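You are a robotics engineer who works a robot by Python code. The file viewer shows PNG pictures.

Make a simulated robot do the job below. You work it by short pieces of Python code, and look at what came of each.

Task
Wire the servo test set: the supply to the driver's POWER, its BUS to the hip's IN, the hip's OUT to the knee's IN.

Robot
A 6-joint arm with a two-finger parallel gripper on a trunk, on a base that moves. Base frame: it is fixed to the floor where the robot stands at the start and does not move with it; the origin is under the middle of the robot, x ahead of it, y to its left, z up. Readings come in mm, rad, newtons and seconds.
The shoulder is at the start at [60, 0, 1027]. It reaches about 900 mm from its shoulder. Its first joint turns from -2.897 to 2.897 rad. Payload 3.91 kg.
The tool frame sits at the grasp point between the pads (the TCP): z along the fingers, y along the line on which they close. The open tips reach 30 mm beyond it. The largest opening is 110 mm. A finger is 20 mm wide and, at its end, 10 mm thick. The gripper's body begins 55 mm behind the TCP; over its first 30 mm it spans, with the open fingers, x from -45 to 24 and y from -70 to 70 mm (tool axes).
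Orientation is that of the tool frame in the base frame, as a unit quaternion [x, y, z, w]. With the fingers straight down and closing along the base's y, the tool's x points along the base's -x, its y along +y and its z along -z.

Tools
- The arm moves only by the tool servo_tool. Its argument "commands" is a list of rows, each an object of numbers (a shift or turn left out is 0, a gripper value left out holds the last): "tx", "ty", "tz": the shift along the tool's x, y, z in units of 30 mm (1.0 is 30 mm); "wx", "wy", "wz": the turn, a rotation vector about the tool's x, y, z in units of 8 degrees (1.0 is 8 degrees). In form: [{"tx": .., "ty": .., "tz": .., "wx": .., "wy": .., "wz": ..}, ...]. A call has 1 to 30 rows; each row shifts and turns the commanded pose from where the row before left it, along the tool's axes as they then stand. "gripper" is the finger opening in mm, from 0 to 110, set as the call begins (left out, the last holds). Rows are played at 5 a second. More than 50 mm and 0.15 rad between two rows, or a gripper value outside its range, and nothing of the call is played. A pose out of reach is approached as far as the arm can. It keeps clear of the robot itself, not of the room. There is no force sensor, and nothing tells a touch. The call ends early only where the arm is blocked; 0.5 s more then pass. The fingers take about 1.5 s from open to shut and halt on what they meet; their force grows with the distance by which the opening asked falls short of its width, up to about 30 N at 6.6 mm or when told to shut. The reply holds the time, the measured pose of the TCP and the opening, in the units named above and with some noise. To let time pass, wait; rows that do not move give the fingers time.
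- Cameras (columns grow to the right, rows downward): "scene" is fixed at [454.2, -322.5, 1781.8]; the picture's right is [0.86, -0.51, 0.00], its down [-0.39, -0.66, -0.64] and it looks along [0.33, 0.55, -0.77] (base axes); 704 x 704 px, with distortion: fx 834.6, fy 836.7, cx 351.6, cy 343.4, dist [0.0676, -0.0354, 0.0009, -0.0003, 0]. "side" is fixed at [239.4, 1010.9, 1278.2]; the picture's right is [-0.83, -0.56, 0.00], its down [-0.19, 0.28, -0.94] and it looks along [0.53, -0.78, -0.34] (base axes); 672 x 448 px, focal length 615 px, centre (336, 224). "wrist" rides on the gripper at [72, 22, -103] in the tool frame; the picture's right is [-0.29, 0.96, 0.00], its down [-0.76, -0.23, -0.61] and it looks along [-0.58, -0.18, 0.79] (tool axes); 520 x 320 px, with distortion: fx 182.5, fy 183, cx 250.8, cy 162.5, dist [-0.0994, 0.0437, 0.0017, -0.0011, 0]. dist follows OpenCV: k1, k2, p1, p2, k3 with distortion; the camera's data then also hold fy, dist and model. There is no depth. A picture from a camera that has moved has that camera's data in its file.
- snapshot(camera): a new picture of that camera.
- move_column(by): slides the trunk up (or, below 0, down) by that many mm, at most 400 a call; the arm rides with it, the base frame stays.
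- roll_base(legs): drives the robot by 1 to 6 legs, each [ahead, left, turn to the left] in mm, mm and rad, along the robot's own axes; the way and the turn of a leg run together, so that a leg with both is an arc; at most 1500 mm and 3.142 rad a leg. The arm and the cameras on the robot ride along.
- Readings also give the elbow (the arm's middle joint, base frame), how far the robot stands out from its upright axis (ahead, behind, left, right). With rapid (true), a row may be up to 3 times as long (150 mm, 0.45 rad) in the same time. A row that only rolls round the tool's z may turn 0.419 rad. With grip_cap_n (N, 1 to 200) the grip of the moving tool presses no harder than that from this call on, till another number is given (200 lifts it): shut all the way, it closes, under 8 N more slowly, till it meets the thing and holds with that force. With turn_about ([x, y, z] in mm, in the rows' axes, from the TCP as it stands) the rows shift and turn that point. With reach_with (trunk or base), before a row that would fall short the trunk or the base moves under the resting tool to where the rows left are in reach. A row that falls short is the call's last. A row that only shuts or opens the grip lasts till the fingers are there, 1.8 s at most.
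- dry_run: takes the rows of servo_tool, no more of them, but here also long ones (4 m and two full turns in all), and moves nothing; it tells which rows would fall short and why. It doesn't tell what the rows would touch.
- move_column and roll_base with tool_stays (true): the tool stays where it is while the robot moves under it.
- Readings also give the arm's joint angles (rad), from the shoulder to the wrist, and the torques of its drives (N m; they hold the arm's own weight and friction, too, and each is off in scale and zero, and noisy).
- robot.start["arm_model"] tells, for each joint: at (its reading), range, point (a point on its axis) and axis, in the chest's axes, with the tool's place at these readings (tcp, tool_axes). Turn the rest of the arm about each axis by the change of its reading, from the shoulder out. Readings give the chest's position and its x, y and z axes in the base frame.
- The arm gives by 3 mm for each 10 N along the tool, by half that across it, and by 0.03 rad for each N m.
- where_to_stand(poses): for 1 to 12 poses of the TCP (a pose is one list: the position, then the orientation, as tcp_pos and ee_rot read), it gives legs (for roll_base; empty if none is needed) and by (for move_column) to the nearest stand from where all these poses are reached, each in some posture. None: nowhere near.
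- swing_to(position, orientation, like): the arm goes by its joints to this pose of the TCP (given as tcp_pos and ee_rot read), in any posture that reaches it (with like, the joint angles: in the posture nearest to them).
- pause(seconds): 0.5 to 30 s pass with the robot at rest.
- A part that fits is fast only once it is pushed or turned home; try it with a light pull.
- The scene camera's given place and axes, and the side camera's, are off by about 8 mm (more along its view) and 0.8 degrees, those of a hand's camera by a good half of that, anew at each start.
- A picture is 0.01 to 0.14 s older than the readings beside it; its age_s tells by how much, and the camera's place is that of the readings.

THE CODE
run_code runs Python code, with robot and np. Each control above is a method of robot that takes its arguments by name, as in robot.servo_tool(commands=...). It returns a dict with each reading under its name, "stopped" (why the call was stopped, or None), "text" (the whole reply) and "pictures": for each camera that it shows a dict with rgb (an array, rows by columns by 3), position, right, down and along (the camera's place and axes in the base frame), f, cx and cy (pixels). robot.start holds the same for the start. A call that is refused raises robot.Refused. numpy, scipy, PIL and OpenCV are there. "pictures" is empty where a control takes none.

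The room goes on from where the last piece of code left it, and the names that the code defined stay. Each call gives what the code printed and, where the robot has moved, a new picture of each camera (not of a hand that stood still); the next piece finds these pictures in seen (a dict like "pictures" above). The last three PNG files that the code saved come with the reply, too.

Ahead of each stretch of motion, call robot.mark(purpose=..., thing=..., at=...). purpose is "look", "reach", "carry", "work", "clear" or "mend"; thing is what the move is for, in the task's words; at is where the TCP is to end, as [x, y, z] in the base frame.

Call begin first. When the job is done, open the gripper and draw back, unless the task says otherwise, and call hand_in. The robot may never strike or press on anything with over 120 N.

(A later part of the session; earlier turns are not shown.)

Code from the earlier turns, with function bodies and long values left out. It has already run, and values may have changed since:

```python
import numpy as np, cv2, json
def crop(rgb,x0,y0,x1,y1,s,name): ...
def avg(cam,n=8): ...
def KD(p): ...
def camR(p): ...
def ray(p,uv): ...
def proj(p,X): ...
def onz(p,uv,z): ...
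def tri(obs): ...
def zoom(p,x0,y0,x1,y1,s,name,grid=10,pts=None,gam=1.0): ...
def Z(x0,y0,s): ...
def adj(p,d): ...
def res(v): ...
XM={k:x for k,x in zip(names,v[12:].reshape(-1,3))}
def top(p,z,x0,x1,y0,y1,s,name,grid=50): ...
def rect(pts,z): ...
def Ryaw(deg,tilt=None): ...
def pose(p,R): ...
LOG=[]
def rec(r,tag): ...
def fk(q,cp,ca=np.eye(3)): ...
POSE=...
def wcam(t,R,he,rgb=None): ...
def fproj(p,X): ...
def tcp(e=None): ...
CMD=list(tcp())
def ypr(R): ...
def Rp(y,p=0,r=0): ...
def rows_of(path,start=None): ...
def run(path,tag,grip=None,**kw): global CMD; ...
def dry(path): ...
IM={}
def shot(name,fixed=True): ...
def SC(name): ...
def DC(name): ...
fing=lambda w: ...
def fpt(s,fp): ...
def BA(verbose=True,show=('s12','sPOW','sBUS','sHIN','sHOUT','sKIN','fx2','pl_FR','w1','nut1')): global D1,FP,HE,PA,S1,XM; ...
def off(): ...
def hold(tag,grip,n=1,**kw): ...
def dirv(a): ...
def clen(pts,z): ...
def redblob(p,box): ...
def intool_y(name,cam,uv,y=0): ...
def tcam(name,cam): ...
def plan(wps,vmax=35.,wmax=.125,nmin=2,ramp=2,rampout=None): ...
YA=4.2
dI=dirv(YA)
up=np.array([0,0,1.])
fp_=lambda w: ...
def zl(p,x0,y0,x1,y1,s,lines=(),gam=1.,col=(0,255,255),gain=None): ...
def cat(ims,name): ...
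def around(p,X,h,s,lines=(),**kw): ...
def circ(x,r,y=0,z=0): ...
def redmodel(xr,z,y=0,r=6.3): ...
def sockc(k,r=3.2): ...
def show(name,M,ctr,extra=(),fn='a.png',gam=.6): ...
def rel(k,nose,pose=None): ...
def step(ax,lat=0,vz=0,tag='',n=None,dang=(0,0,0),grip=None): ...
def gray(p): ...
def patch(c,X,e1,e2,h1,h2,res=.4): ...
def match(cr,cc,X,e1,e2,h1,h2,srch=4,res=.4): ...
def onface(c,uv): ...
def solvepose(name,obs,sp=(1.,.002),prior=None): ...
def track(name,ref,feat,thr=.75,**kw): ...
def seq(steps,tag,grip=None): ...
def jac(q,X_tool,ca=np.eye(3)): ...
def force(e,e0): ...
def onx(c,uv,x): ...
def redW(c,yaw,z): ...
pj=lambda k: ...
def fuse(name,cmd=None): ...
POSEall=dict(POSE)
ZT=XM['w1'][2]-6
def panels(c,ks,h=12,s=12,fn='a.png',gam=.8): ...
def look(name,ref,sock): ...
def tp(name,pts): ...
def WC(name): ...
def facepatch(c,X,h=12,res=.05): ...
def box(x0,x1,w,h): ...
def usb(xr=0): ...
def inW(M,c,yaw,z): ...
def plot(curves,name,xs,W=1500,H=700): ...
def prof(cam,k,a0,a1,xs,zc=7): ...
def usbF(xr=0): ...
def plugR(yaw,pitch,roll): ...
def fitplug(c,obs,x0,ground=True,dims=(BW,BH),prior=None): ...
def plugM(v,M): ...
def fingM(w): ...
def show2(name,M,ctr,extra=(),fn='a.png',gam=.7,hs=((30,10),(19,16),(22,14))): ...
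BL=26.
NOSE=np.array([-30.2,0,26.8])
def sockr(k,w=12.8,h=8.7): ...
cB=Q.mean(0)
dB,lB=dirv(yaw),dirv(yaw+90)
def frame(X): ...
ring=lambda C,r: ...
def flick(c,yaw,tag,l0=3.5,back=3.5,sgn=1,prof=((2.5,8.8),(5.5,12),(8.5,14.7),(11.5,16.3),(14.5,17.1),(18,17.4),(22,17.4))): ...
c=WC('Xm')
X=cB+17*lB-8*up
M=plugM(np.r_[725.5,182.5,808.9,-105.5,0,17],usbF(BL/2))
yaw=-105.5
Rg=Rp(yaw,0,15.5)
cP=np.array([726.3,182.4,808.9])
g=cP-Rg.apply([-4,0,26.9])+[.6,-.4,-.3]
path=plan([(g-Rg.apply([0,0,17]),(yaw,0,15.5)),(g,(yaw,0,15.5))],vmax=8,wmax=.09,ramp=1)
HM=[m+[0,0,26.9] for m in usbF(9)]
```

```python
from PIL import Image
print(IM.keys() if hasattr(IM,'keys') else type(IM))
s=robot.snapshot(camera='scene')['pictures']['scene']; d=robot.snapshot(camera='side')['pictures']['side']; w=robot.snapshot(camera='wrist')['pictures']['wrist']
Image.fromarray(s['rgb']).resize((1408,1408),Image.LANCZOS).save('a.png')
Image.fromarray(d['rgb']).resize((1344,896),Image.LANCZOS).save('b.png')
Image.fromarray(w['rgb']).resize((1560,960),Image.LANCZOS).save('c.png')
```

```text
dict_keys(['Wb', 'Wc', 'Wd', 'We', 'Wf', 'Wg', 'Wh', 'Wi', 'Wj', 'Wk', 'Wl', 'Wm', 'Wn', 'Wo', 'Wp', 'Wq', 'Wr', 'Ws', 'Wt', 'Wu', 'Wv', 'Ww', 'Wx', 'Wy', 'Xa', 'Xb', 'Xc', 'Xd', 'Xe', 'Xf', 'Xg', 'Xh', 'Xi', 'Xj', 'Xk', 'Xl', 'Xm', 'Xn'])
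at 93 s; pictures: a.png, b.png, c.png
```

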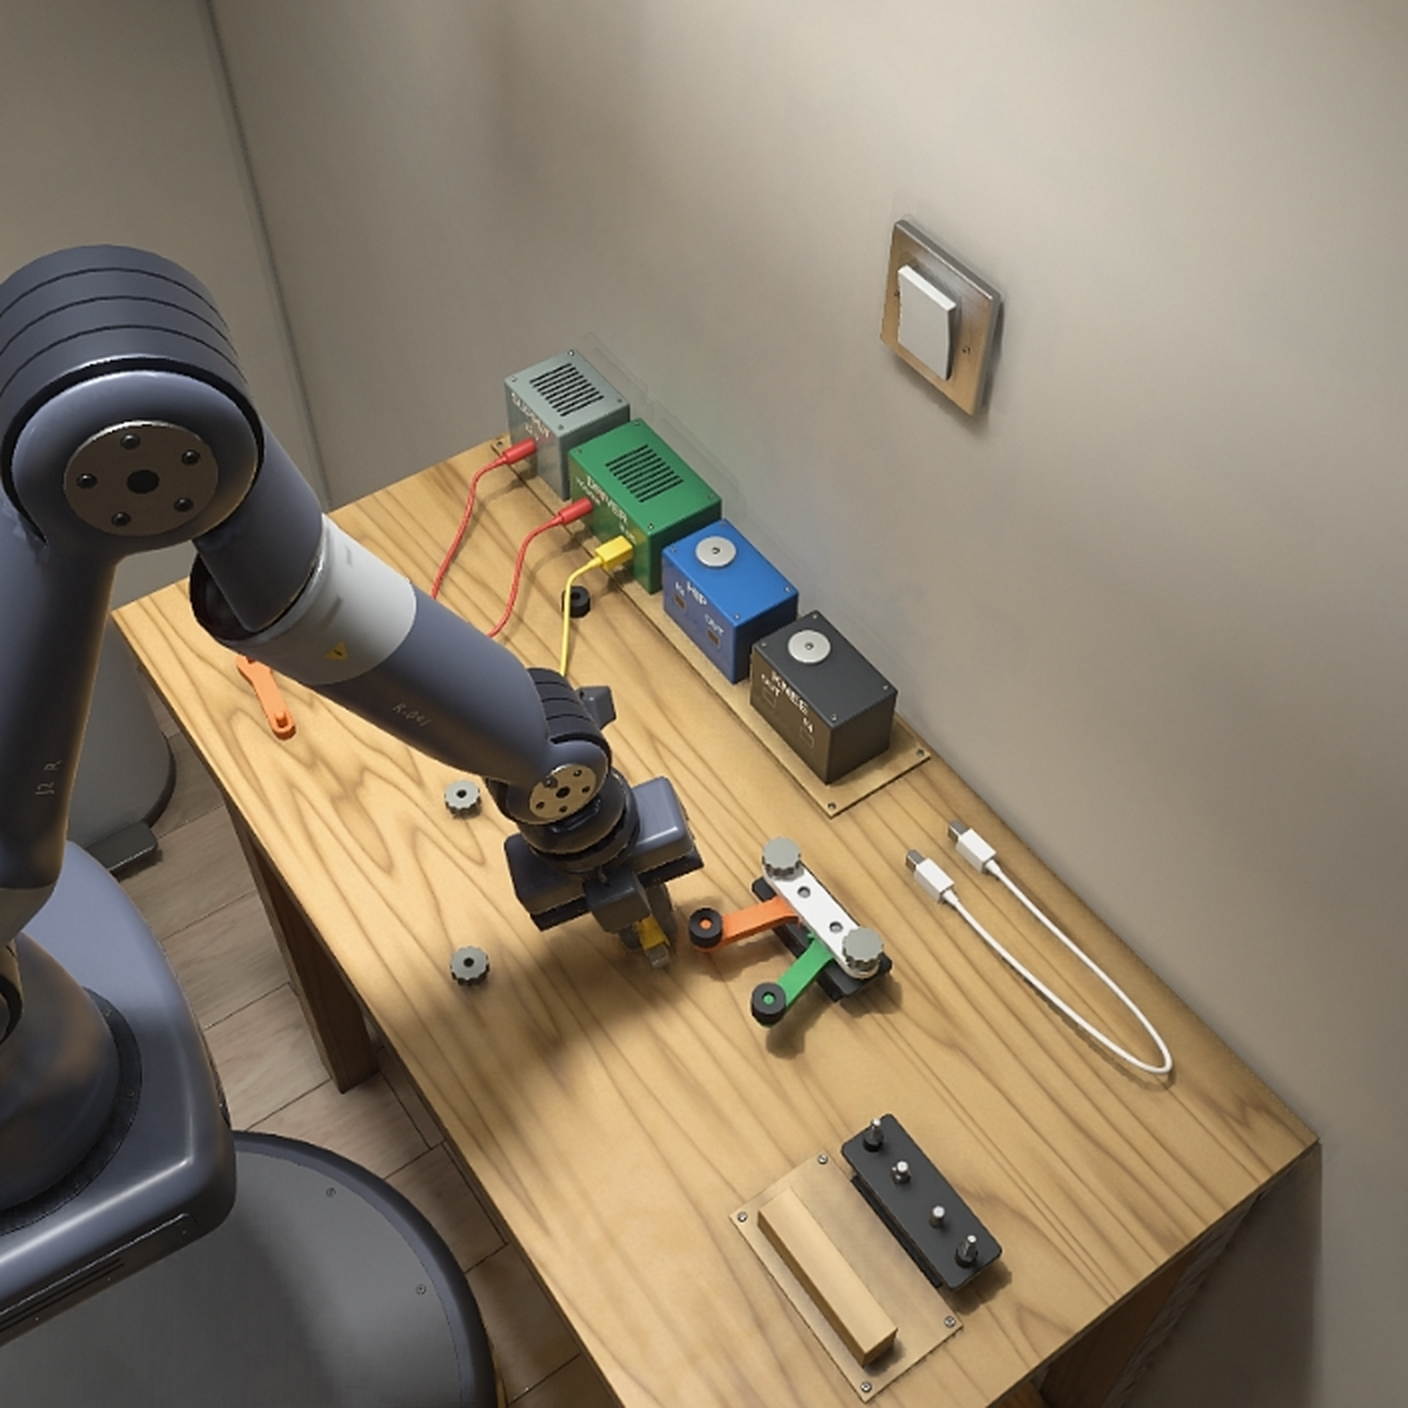

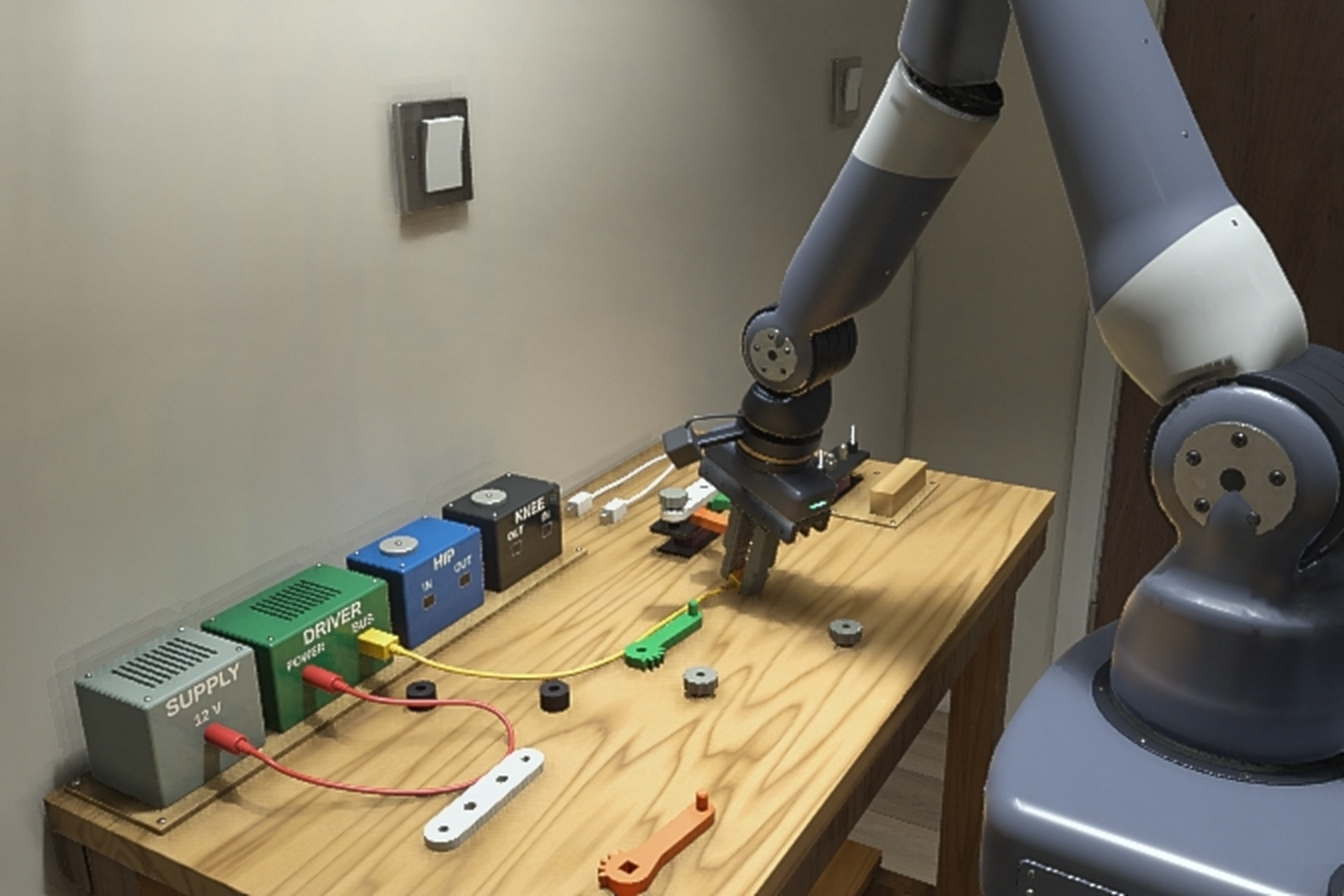

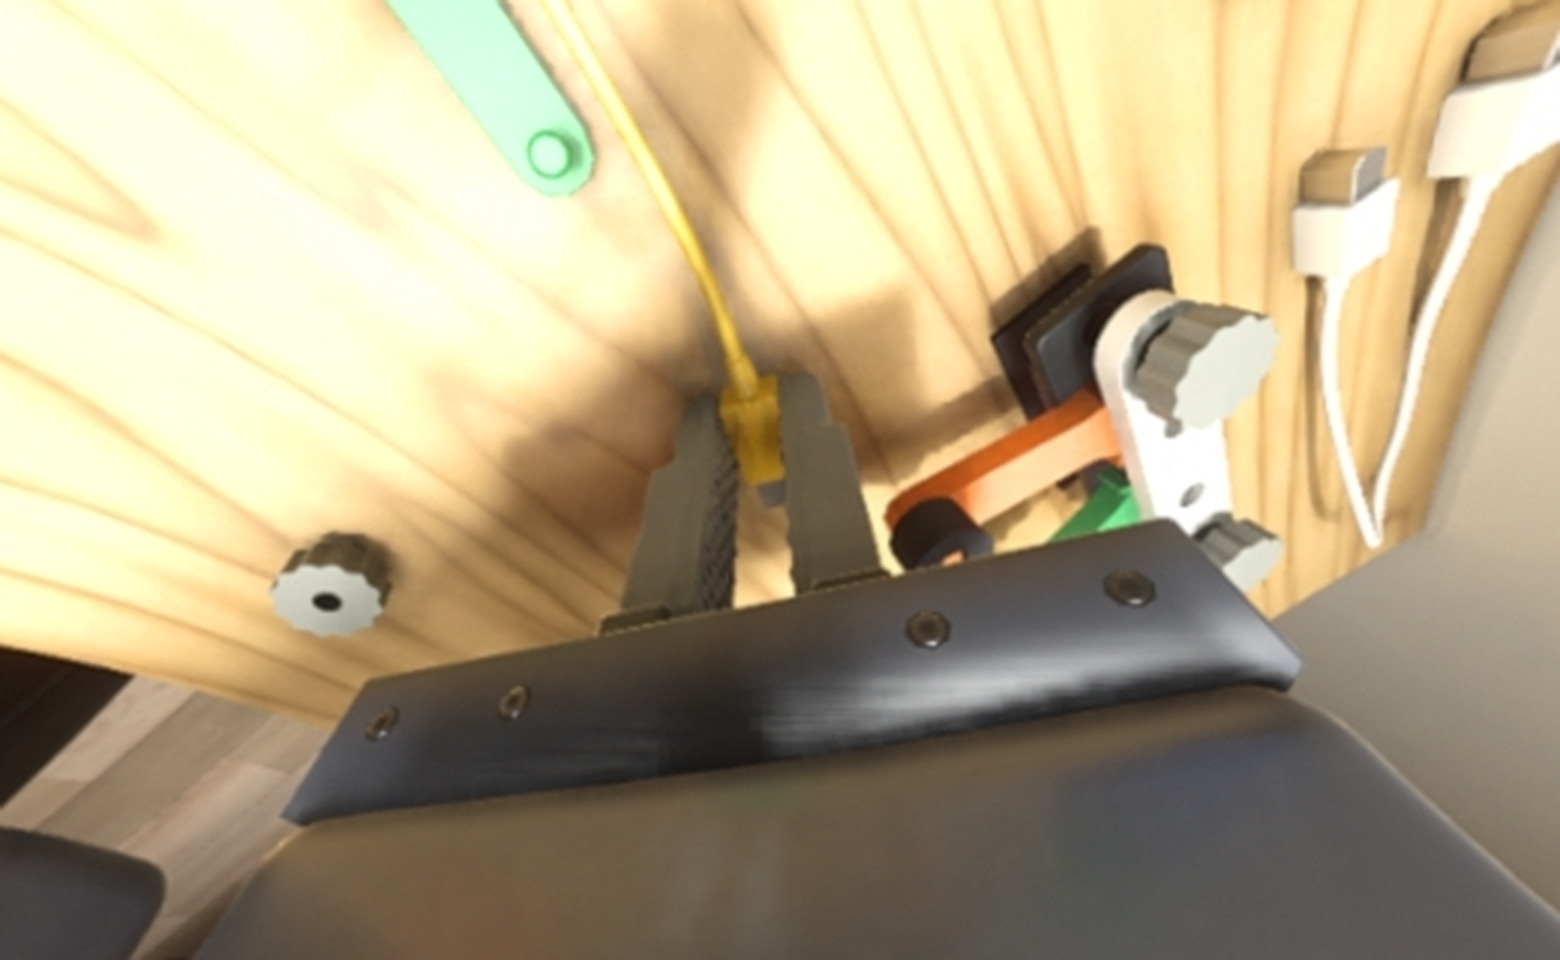

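```python
from scipy.optimize import minimize
def rod(P,A,dA,B,dB,L=375.,Lg=57.,anch=None,mu=.35):
    N=len(P)-1; h=L/N; EI=Lg**3
    def full(x): return np.vstack([A-h*dA,A,x.reshape(-1,3),B,B-h*dB])
    def f(x):
        Q=full(x); g=np.zeros_like(Q); d2=Q[2:]-2*Q[1:-1]+Q[:-2]; wt=np.ones(len(d2)); wt[[0,-1]]=2; E=.5*EI/h**3*(wt*(d2**2).sum(1)).sum(); gg=EI/h**3*d2*wt[:,None]
        g[2:]+=gg; g[1:-1]-=2*gg; g[:-2]+=gg
        e=np.diff(Q,axis=0); l=np.linalg.norm(e,axis=1); k=1500; E+=.5*k*((l-h)**2).sum(); ge=(k*(l-h)/l)[:,None]*e; g[1:]+=ge; g[:-1]-=ge
        E+=h*Q[:,2].sum(); g[:,2]+=h
        pen=np.maximum(ZT+2-Q[:,2],0); E+=.5*100*(pen**2).sum(); g[:,2]-=100*pen
        if anch is not None:
            Nn=100*np.maximum(ZT+2-anch[:,2],0); dd=Q[1:-1,:2]-anch[:,:2]; s=np.sqrt((dd**2).sum(1)+.25); E+=(mu*Nn*s).sum(); g[1:-1,:2]+=(mu*Nn/s)[:,None]*dd
        return E,g[2:-2].ravel()
    r=minimize(f,P[1:-1].ravel(),jac=True,method='L-BFGS-B',options=dict(maxiter=3000,ftol=1e-13,maxcor=20)); return full(r.x)[1:-1]
A=XM['sBUS']-27*dI
def endB(p,R): return p+R.apply([10,0,26.5]),R.apply([1,0,0])
B,dB=endB(*CMD)
P=np.linspace(A,B,26); P[:,0]-=40*np.sin(np.linspace(0,np.pi,26))
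P0y=rod(P,A,-dI,B,dB); 
pts={'blk1':(827,472,813.4,8),'blk2':(746,420,813.4,8),'nut1':(668,347,814,11),'grnH':(731,330,809,16),'grnM':(731,298,809,8),'grnP':(731,265,818,5),'w4':(712,486,807,10),'w3':(710,516,807,10)}
def clear(P):
    Q=np.vstack([np.linspace(a,b,5) for a,b in zip(P[:-1],P[1:])]); o={}
    for k,(x,y,z,r) in pts.items():
        dr=np.maximum(np.hypot(Q[:,0]-x,Q[:,1]-y)-r,0); dz=np.maximum(Q[:,2]-z,0); d=np.hypot(dr,dz).min()-2
        if d<6:o[k]=round(d,1)
    return o
def simpath(path,P,A,dA,pr=True):
    out=[]
    for p,R in path:
        B,dB=endB(p,R); Pn=P+np.linspace(0,1,len(P))[:,None]**2*(B-P[-1]); P=rod(Pn,A,dA,B,dB,anch=P); out.append(P)
        if pr: print(p.round(0),round(ypr(R)[0]),'zmin',P[:,2].min().round(0),'xmin',P[P[:,0].argmin()].round(0),'span',np.linalg.norm(B-A).round(0),clear(P))
    return out
def ovl(c,Ps,fn,box=None,s=2):
    H,W=c['rgb'].shape[:2]; b=box or (0,0,W,H); zl(c,*b,s,Ps).save(fn)
ovl(DC('Xn'),[P0y],'a.png',(100,230,450,448),4)
NOSE=np.array([-27.7,0,26.5]); pre=XM['sHIN']-8*dI-Rp(YA).apply(NOSE); print(pre)
path=plan([((721,191,862),(-104,0,9)),((738,240,955),(-75,0,0)),((785,345,1005),(-25,0,0)),((828,398,950),(2,0,0)),(pre,YA)],vmax=38,wmax=.135)
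print(len(path)); out=simpath(path,P0y,A,-dI); ovl(DC('Xn'),out[::3]+[out[-1]],'b.png',(100,130,450,448),3)
```

```text
[846.56797803 402.27951111 865.7372679 ]
20
[721. 189. 844.] -105 zmin 803.0 xmin [714. 358. 803.] span 303.0 {'blk2': np.float64(3.6), 'grnH': np.float64(-2.0), 'grnM': np.float64(-2.0), 'grnP': np.float64(-2.0)}
[721. 192. 865.] -104 zmin 803.0 xmin [714. 358. 803.] span 300.0 {'blk2': np.float64(3.6), 'grnH': np.float64(-2.0), 'grnM': np.float64(-1.6), 'grnP': np.float64(-2.0)}
[724. 202. 897.] -98 zmin 803.0 xmin [714. 357. 803.] span 291.0 {'blk2': np.float64(3.4), 'grnH': np.float64(-2.0), 'grnM': np.float64(6.0)}
[728. 213. 920.] -91 zmin 803.0 xmin [713. 357. 805.] span 284.0 {'blk2': np.float64(3.1), 'grnH': np.float64(0.7)}
[732. 225. 939.] -83 zmin 802.0 xmin [712. 343. 814.] span 276.0 {'blk2': np.float64(2.7)}
[737. 238. 953.] -76 zmin 802.0 xmin [711. 345. 820.] span 268.0 {'blk2': np.float64(2.2)}
[743. 252. 965.] -69 zmin 802.0 xmin [709. 347. 825.] span 259.0 {'blk2': np.float64(1.8)}
[749. 268. 976.] -61 zmin 802.0 xmin [708. 350. 831.] span 250.0 {'blk2': np.float64(1.5)}
[755. 284. 986.] -54 zmin 802.0 xmin [707. 354. 837.] span 240.0 {'blk2': np.float64(1.3)}
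[762. 300. 994.] -46 zmin 802.0 xmin [707. 358. 843.] span 231.0 {'blk2': np.float64(1.1)}
[ 769.  316. 1000.] -39 zmin 802.0 xmin [707. 362. 848.] span 221.0 {'blk2': np.float64(1.1)}
[ 778.  332. 1004.] -31 zmin 802.0 xmin [708. 372. 839.] span 211.0 {'blk2': np.float64(1.1)}
[ 786.  347. 1005.] -24 zmin 802.0 xmin [709. 373. 841.] span 199.0 {'blk2': np.float64(1.1)}
[796. 362. 999.] -16 zmin 802.0 xmin [709. 372. 838.] span 184.0 {'blk2': np.float64(1.2)}
[806. 377. 988.] -9 zmin 802.0 xmin [710. 370. 834.] span 164.0 {'blk2': np.float64(1.4)}
[818. 391. 969.] -2 zmin 802.0 xmin [712. 375. 815.] span 139.0 {'blk2': np.float64(1.9)}
[832. 399. 937.] 3 zmin 802.0 xmin [715. 373. 806.] span 107.0 {'blk2': np.float64(2.9)}
[841. 402. 902.] 4 zmin 802.0 xmin [710. 376. 802.] span 84.0 {'grnH': np.float64(-2.0)}
[845. 402. 878.] 4 zmin 803.0 xmin [706. 379. 803.] span 75.0 {'grnH': np.float64(-2.0)}
[847. 402. 866.] 4 zmin 803.0 xmin [705. 381. 803.] span 73.0 {'grnH': np.float64(-2.0)}
at 93 s; pictures: a.png, b.png
```

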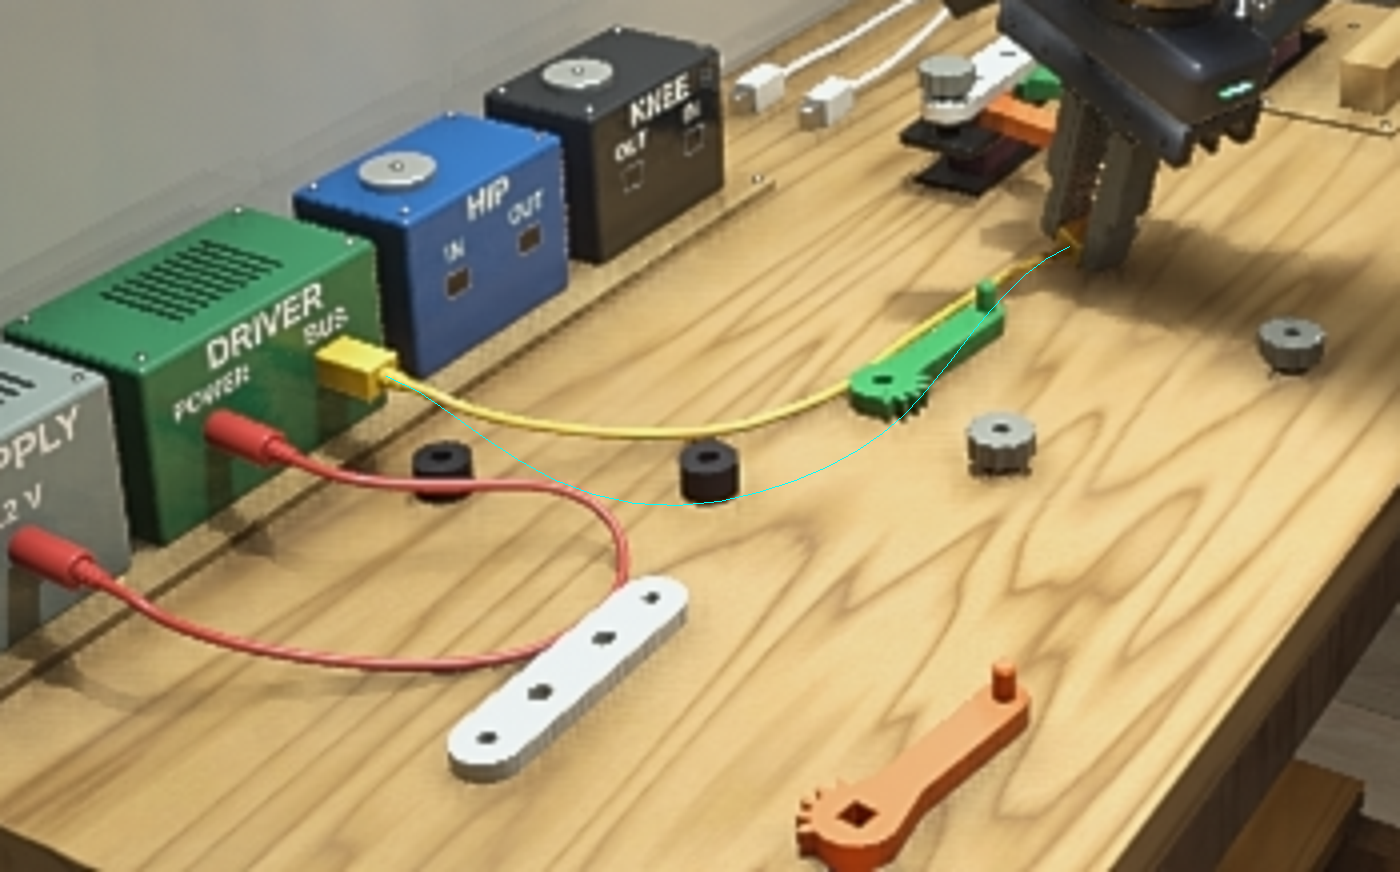

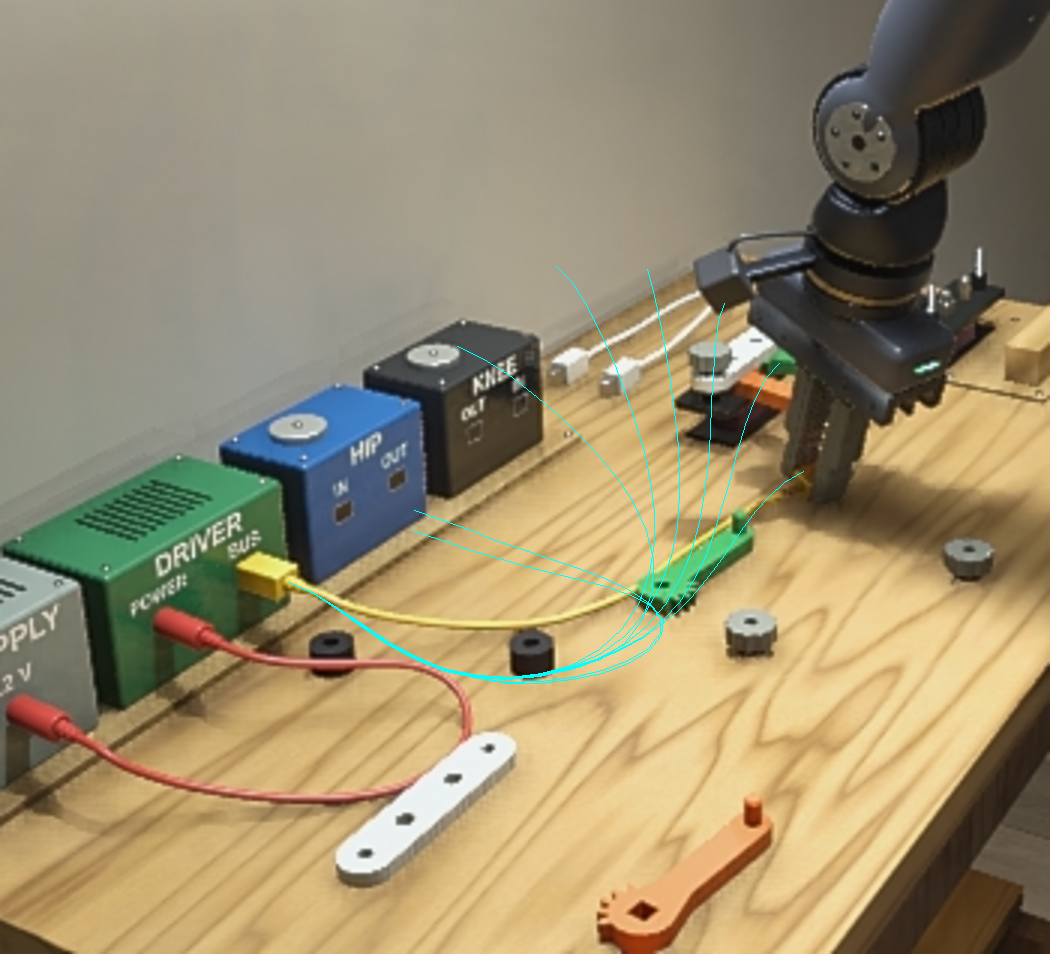

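```python
Ps=[]
for L,Lg in((335,57),(342,57),(350,57)):
    B,dB=endB(*CMD); P=np.linspace(A,B,26); P[:,0]-=30*np.sin(np.linspace(0,np.pi,26)); P=rod(P,A,-dI,B,dB,L,Lg); Ps.append(P); print(L,P[::3].round(0).tolist())
ovl(DC('Xn'),Ps,'a.png',(160,260,400,370),6)
ovl(WC('Xn'),[p[8:] for p in Ps],'b.png',(100,0,400,200),4)
```

```text
335 [[850.0, 474.0, 839.0], [814.0, 463.0, 828.0], [786.0, 440.0, 812.0], [766.0, 406.0, 803.0], [754.0, 368.0, 803.0], [747.0, 328.0, 803.0], [744.0, 288.0, 803.0], [740.0, 248.0, 804.0], [734.0, 209.0, 808.0]]
342 [[850.0, 474.0, 839.0], [812.0, 465.0, 828.0], [782.0, 444.0, 811.0], [759.0, 411.0, 803.0], [746.0, 372.0, 803.0], [741.0, 331.0, 803.0], [740.0, 290.0, 803.0], [739.0, 249.0, 804.0], [734.0, 209.0, 808.0]]
350 [[850.0, 474.0, 839.0], [811.0, 466.0, 827.0], [778.0, 447.0, 810.0], [752.0, 415.0, 803.0], [738.0, 376.0, 803.0], [734.0, 335.0, 803.0], [735.0, 293.0, 803.0], [737.0, 251.0, 804.0], [734.0, 209.0, 808.0]]
at 93 s; pictures: a.png, b.png
```

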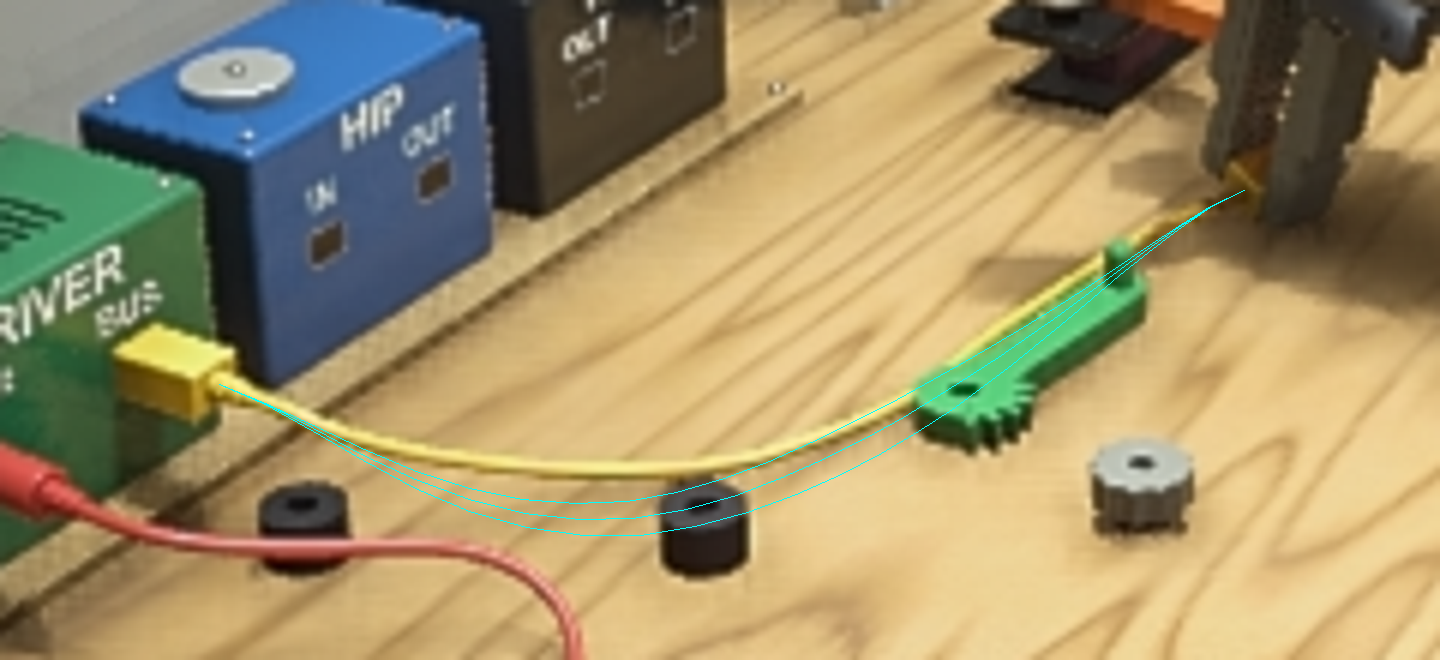

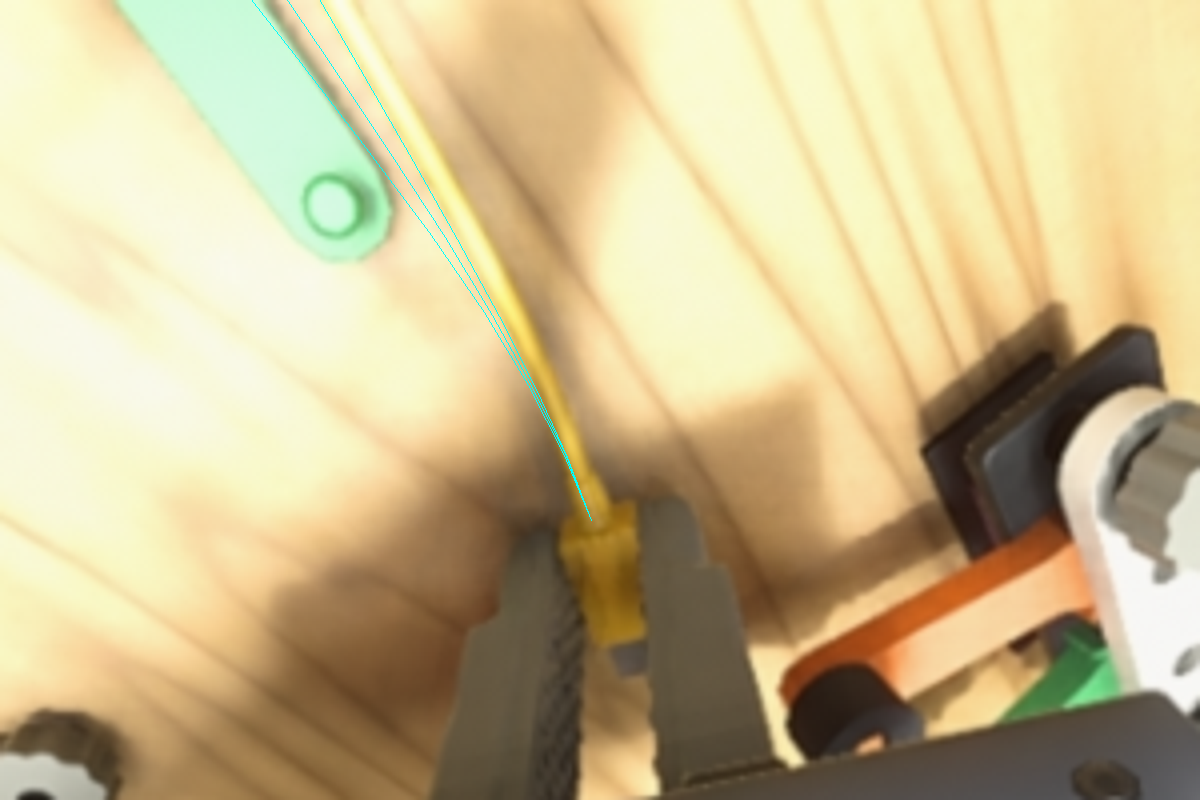

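```python
B,dB=endB(*CMD); P=np.linspace(A,B,26); P[:,0]-=30*np.sin(np.linspace(0,np.pi,26)); P0y=rod(P,A,-dI,B,dB,332,72)
ovl(DC('Xn'),[P0y],'a.png',(160,260,400,370),5)
def simpath(path,P,A,dA,L=332,Lg=72,pr=True):
    out=[]
    for p,R in path:
        B,dB=endB(p,R); Pn=P+np.linspace(0,1,len(P))[:,None]**2*(B-P[-1]); P=rod(Pn,A,dA,B,dB,L,Lg,anch=P); out.append(P)
        if pr: print(p.round(0),round(ypr(R)[0]),'low',P[P[:,2].argmin()].round(0),'xmin',P[P[:,0].argmin()].round(0),'span',np.linalg.norm(B-A).round(0),{k:float(v) for k,v in clear(P).items()})
    return out
path=plan([((723,193,865),(-104,0,9)),((745,245,960),(-78,0,0)),((788,345,1010),(-28,0,0)),((828,398,955),(1,0,0)),(pre,YA)],vmax=38,wmax=.135)
print(len(path)); out=simpath(path,P0y,A,-dI); ovl(DC('Xn'),out[::3]+[out[-1]],'b.png',(100,130,450,448),3)
```

```text
20
[722. 189. 845.] -105 low [751. 340. 803.] xmin [730. 197. 819.] span 302.0 {'grnH': 0.4, 'grnM': 4.7, 'grnP': 4.1}
[723. 194. 868.] -104 low [756. 367. 802.] xmin [730. 202. 841.] span 297.0 {'grnH': 0.1, 'grnM': 4.3, 'grnP': 4.6}
[728. 206. 901.] -98 low [759. 380. 802.] xmin [732. 216. 875.] span 286.0 {'grnH': 0.3}
[734. 219. 927.] -91 low [763. 393. 803.] xmin [735. 229. 901.] span 277.0 {}
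[740. 233. 947.] -84 low [763. 408. 806.] xmin [735. 306. 876.] span 269.0 {}
[746. 248. 962.] -77 low [757. 413. 811.] xmin [730. 333. 867.] span 260.0 {'blk2': 3.4}
[752. 263. 974.] -69 low [762. 427. 814.] xmin [726. 349. 866.] span 250.0 {'blk2': -0.9}
[758. 278. 985.] -62 low [760. 430. 816.] xmin [722. 358. 874.] span 242.0 {'blk2': 2.0}
[764. 293. 994.] -54 low [768. 441. 819.] xmin [720. 365. 882.] span 234.0 {'blk2': 5.1}
[ 770.  308. 1001.] -47 low [766. 443. 820.] xmin [718. 378. 877.] span 226.0 {}
[ 777.  323. 1007.] -39 low [765. 444. 821.] xmin [716. 384. 881.] span 217.0 {}
[ 784.  338. 1010.] -32 low [765. 446. 821.] xmin [716. 388. 884.] span 208.0 {}
[ 792.  352. 1009.] -24 low [765. 447. 820.] xmin [717. 392. 883.] span 197.0 {}
[ 800.  366. 1002.] -17 low [765. 448. 816.] xmin [718. 398. 865.] span 182.0 {}
[810. 380. 990.] -9 low [756. 443. 809.] xmin [720. 399. 856.] span 163.0 {'blk2': 1.2}
[821. 393. 971.] -2 low [757. 447. 803.] xmin [722. 399. 843.] span 138.0 {'blk2': 2.6}
[833. 400. 938.] 2 low [743. 450. 802.] xmin [718. 410. 818.] span 107.0 {}
[841. 402. 902.] 4 low [721. 440. 802.] xmin [714. 416. 807.] span 83.0 {}
[845. 402. 878.] 4 low [713. 433. 802.] xmin [711. 421. 803.] span 75.0 {}
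[847. 402. 866.] 4 low [710. 423. 802.] xmin [710. 423. 802.] span 73.0 {}
at 93 s; pictures: a.png, b.png
```

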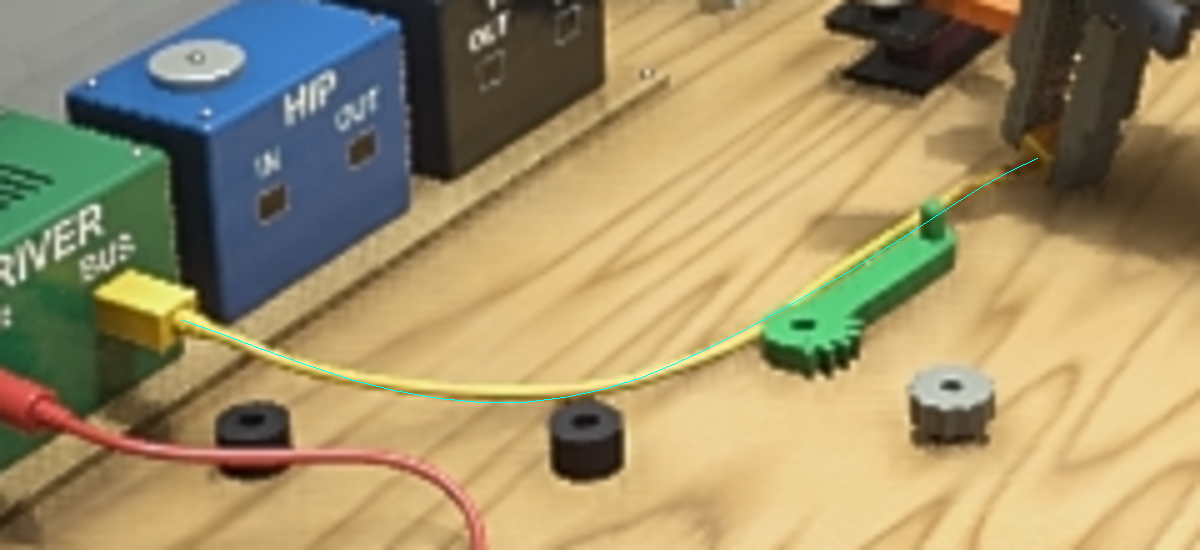

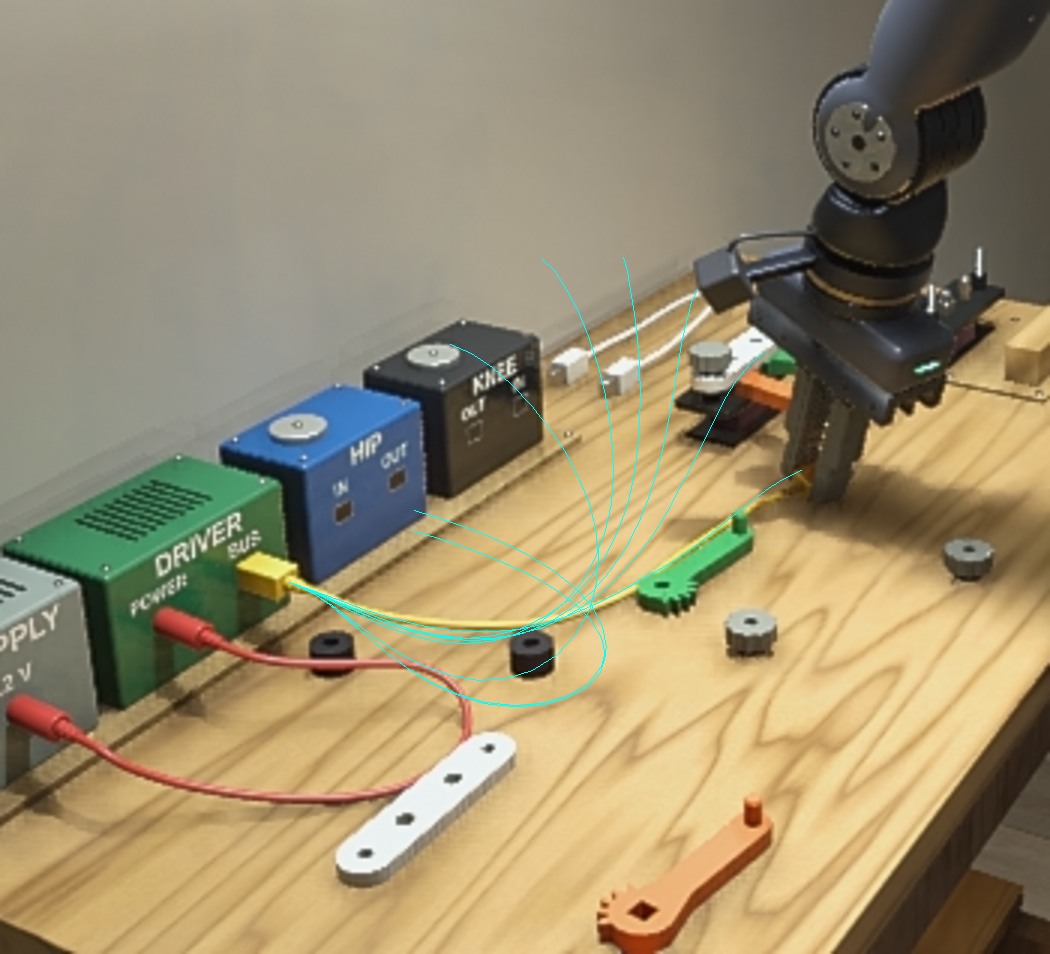

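```python
path=plan([((723,192,865),(-104,0,9)),((744,236,975),(-80,0,0)),((786,342,1026),(-30,0,0)),((826,398,970),(1,0,0)),(pre,YA)],vmax=39,wmax=.135,rampout=3)
print(len(path)); out=simpath(path,P0y,A,-dI); print(dry(path))
```

```text
21
[722. 189. 845.] -105 low [751. 340. 803.] xmin [730. 197. 819.] span 302.0 {'grnH': 0.4, 'grnM': 4.7, 'grnP': 4.1}
[723. 193. 868.] -104 low [756. 366. 802.] xmin [730. 201. 841.] span 298.0 {'grnH': 0.1, 'grnM': 4.3, 'grnP': 4.6}
[728. 202. 904.] -99 low [764. 390. 803.] xmin [732. 211. 877.] span 290.0 {'grnH': 2.9}
[734. 214. 937.] -92 low [767. 401. 811.] xmin [735. 224. 910.] span 284.0 {}
[740. 227. 963.] -85 low [770. 415. 819.] xmin [736. 292. 902.] span 279.0 {}
[746. 241. 979.] -78 low [774. 429. 822.] xmin [734. 319. 896.] span 272.0 {}
[752. 256. 992.] -70 low [772. 432. 824.] xmin [730. 337. 895.] span 264.0 {}
[ 758.  272. 1003.] -63 low [769. 435. 826.] xmin [727. 354. 892.] span 255.0 {}
[ 764.  289. 1012.] -55 low [778. 446. 827.] xmin [723. 363. 899.] span 247.0 {}
[ 770.  305. 1019.] -48 low [777. 448. 828.] xmin [721. 371. 905.] span 239.0 {}
[ 776.  321. 1023.] -40 low [776. 449. 829.] xmin [720. 384. 897.] span 230.0 {}
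[ 783.  336. 1026.] -33 low [776. 451. 828.] xmin [719. 389. 899.] span 221.0 {}
[ 791.  351. 1025.] -26 low [775. 452. 827.] xmin [719. 393. 898.] span 210.0 {}
[ 798.  364. 1018.] -18 low [776. 453. 824.] xmin [719. 399. 880.] span 195.0 {}
[ 807.  378. 1007.] -11 low [765. 448. 818.] xmin [720. 400. 871.] span 178.0 {}
[817. 391. 990.] -3 low [756. 442. 809.] xmin [723. 399. 857.] span 155.0 {'blk2': 0.3}
[830. 399. 958.] 2 low [745. 443. 802.] xmin [722. 406. 827.] span 122.0 {'blk2': 5.9}
[838. 401. 921.] 3 low [732. 445. 802.] xmin [717. 412. 812.] span 94.0 {}
[843. 402. 894.] 4 low [721. 441. 802.] xmin [713. 417. 805.] span 80.0 {}
[845. 402. 875.] 4 low [713. 434. 802.] xmin [711. 421. 803.] span 74.0 {}
[847. 402. 866.] 4 low [710. 423. 802.] xmin [710. 423. 802.] span 73.0 {}
21 every row is in reach
None
at 93 s; pictures: scene, wrist, side
```

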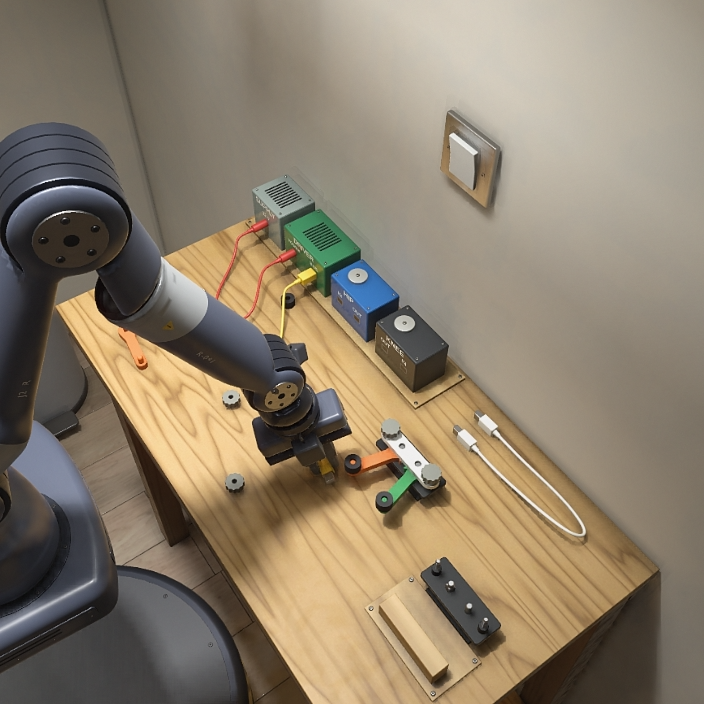

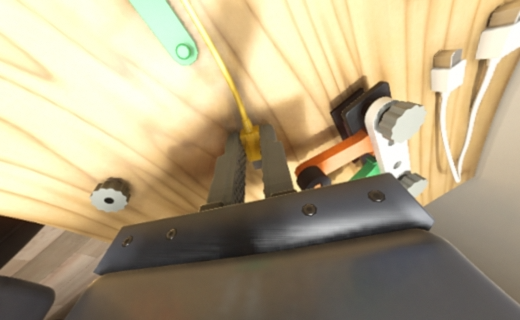

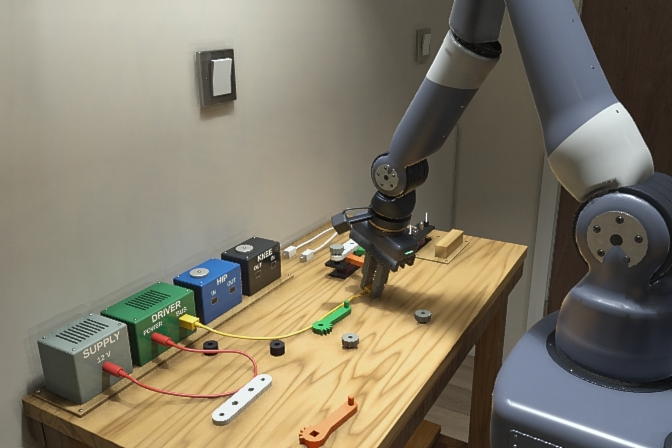

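```python
for n in ['Xh','Xi','Xj','Xk','Xl','Xm','Xn']: POSEall[n]=POSE.pop(n)
robot.mark(purpose='carry',thing="bus lead's plug to the hip's IN",at=[float(x) for x in pre])
r=run(path,'y2_carry'); shot('Xo'); fuse('Xo',CMD); E0=LOG[-1]
HM=[m+[0,0,26.5] for m in usbF(10.3)]
show2('Xo',HM,[-10,0,26.5],extra=[sockr('sHIN')])
cv=panels(WC('Xo'),['sHIN','sHOUT','sKOUT','sKIN','sBUS','blk1','blk2','pl_FR','pl_FL','sup_FR','nut1'],fn='b.png')
Image.fromarray(WC('Xo')['rgb']).resize((1560,960),Image.LANCZOS).save('c.png')
```

```text
y2_carry {'stopped': None, 'time_s': 98.3, 'tcp_pos': [848.3, 401.6, 865.1], 'ee_rot': [-0.036, 0.999, 0.0, 0.0], 'gripper_width': 14.9, 'joint angles': [-0.264, 0.906, 0.0, 1.22, 0.0, 1.012, 0.195], 'joint torques': [0.95, -18.17, 0.48, -7.28, -0.02, 0.23, 0.1], 'chest position': [268.7, 260.3, 1026.4]}
   meas-cmd [ 1.73 -0.68 -0.64] rot [ 0.      0.     -0.0013] ypr [4.13 0.   0.  ]
cam in tool [  73.8    22.17 -103.6 ] [0.0009 0.     0.0016]
at 98 s; pictures: scene, wrist, side, a.png, b.png, c.png
```

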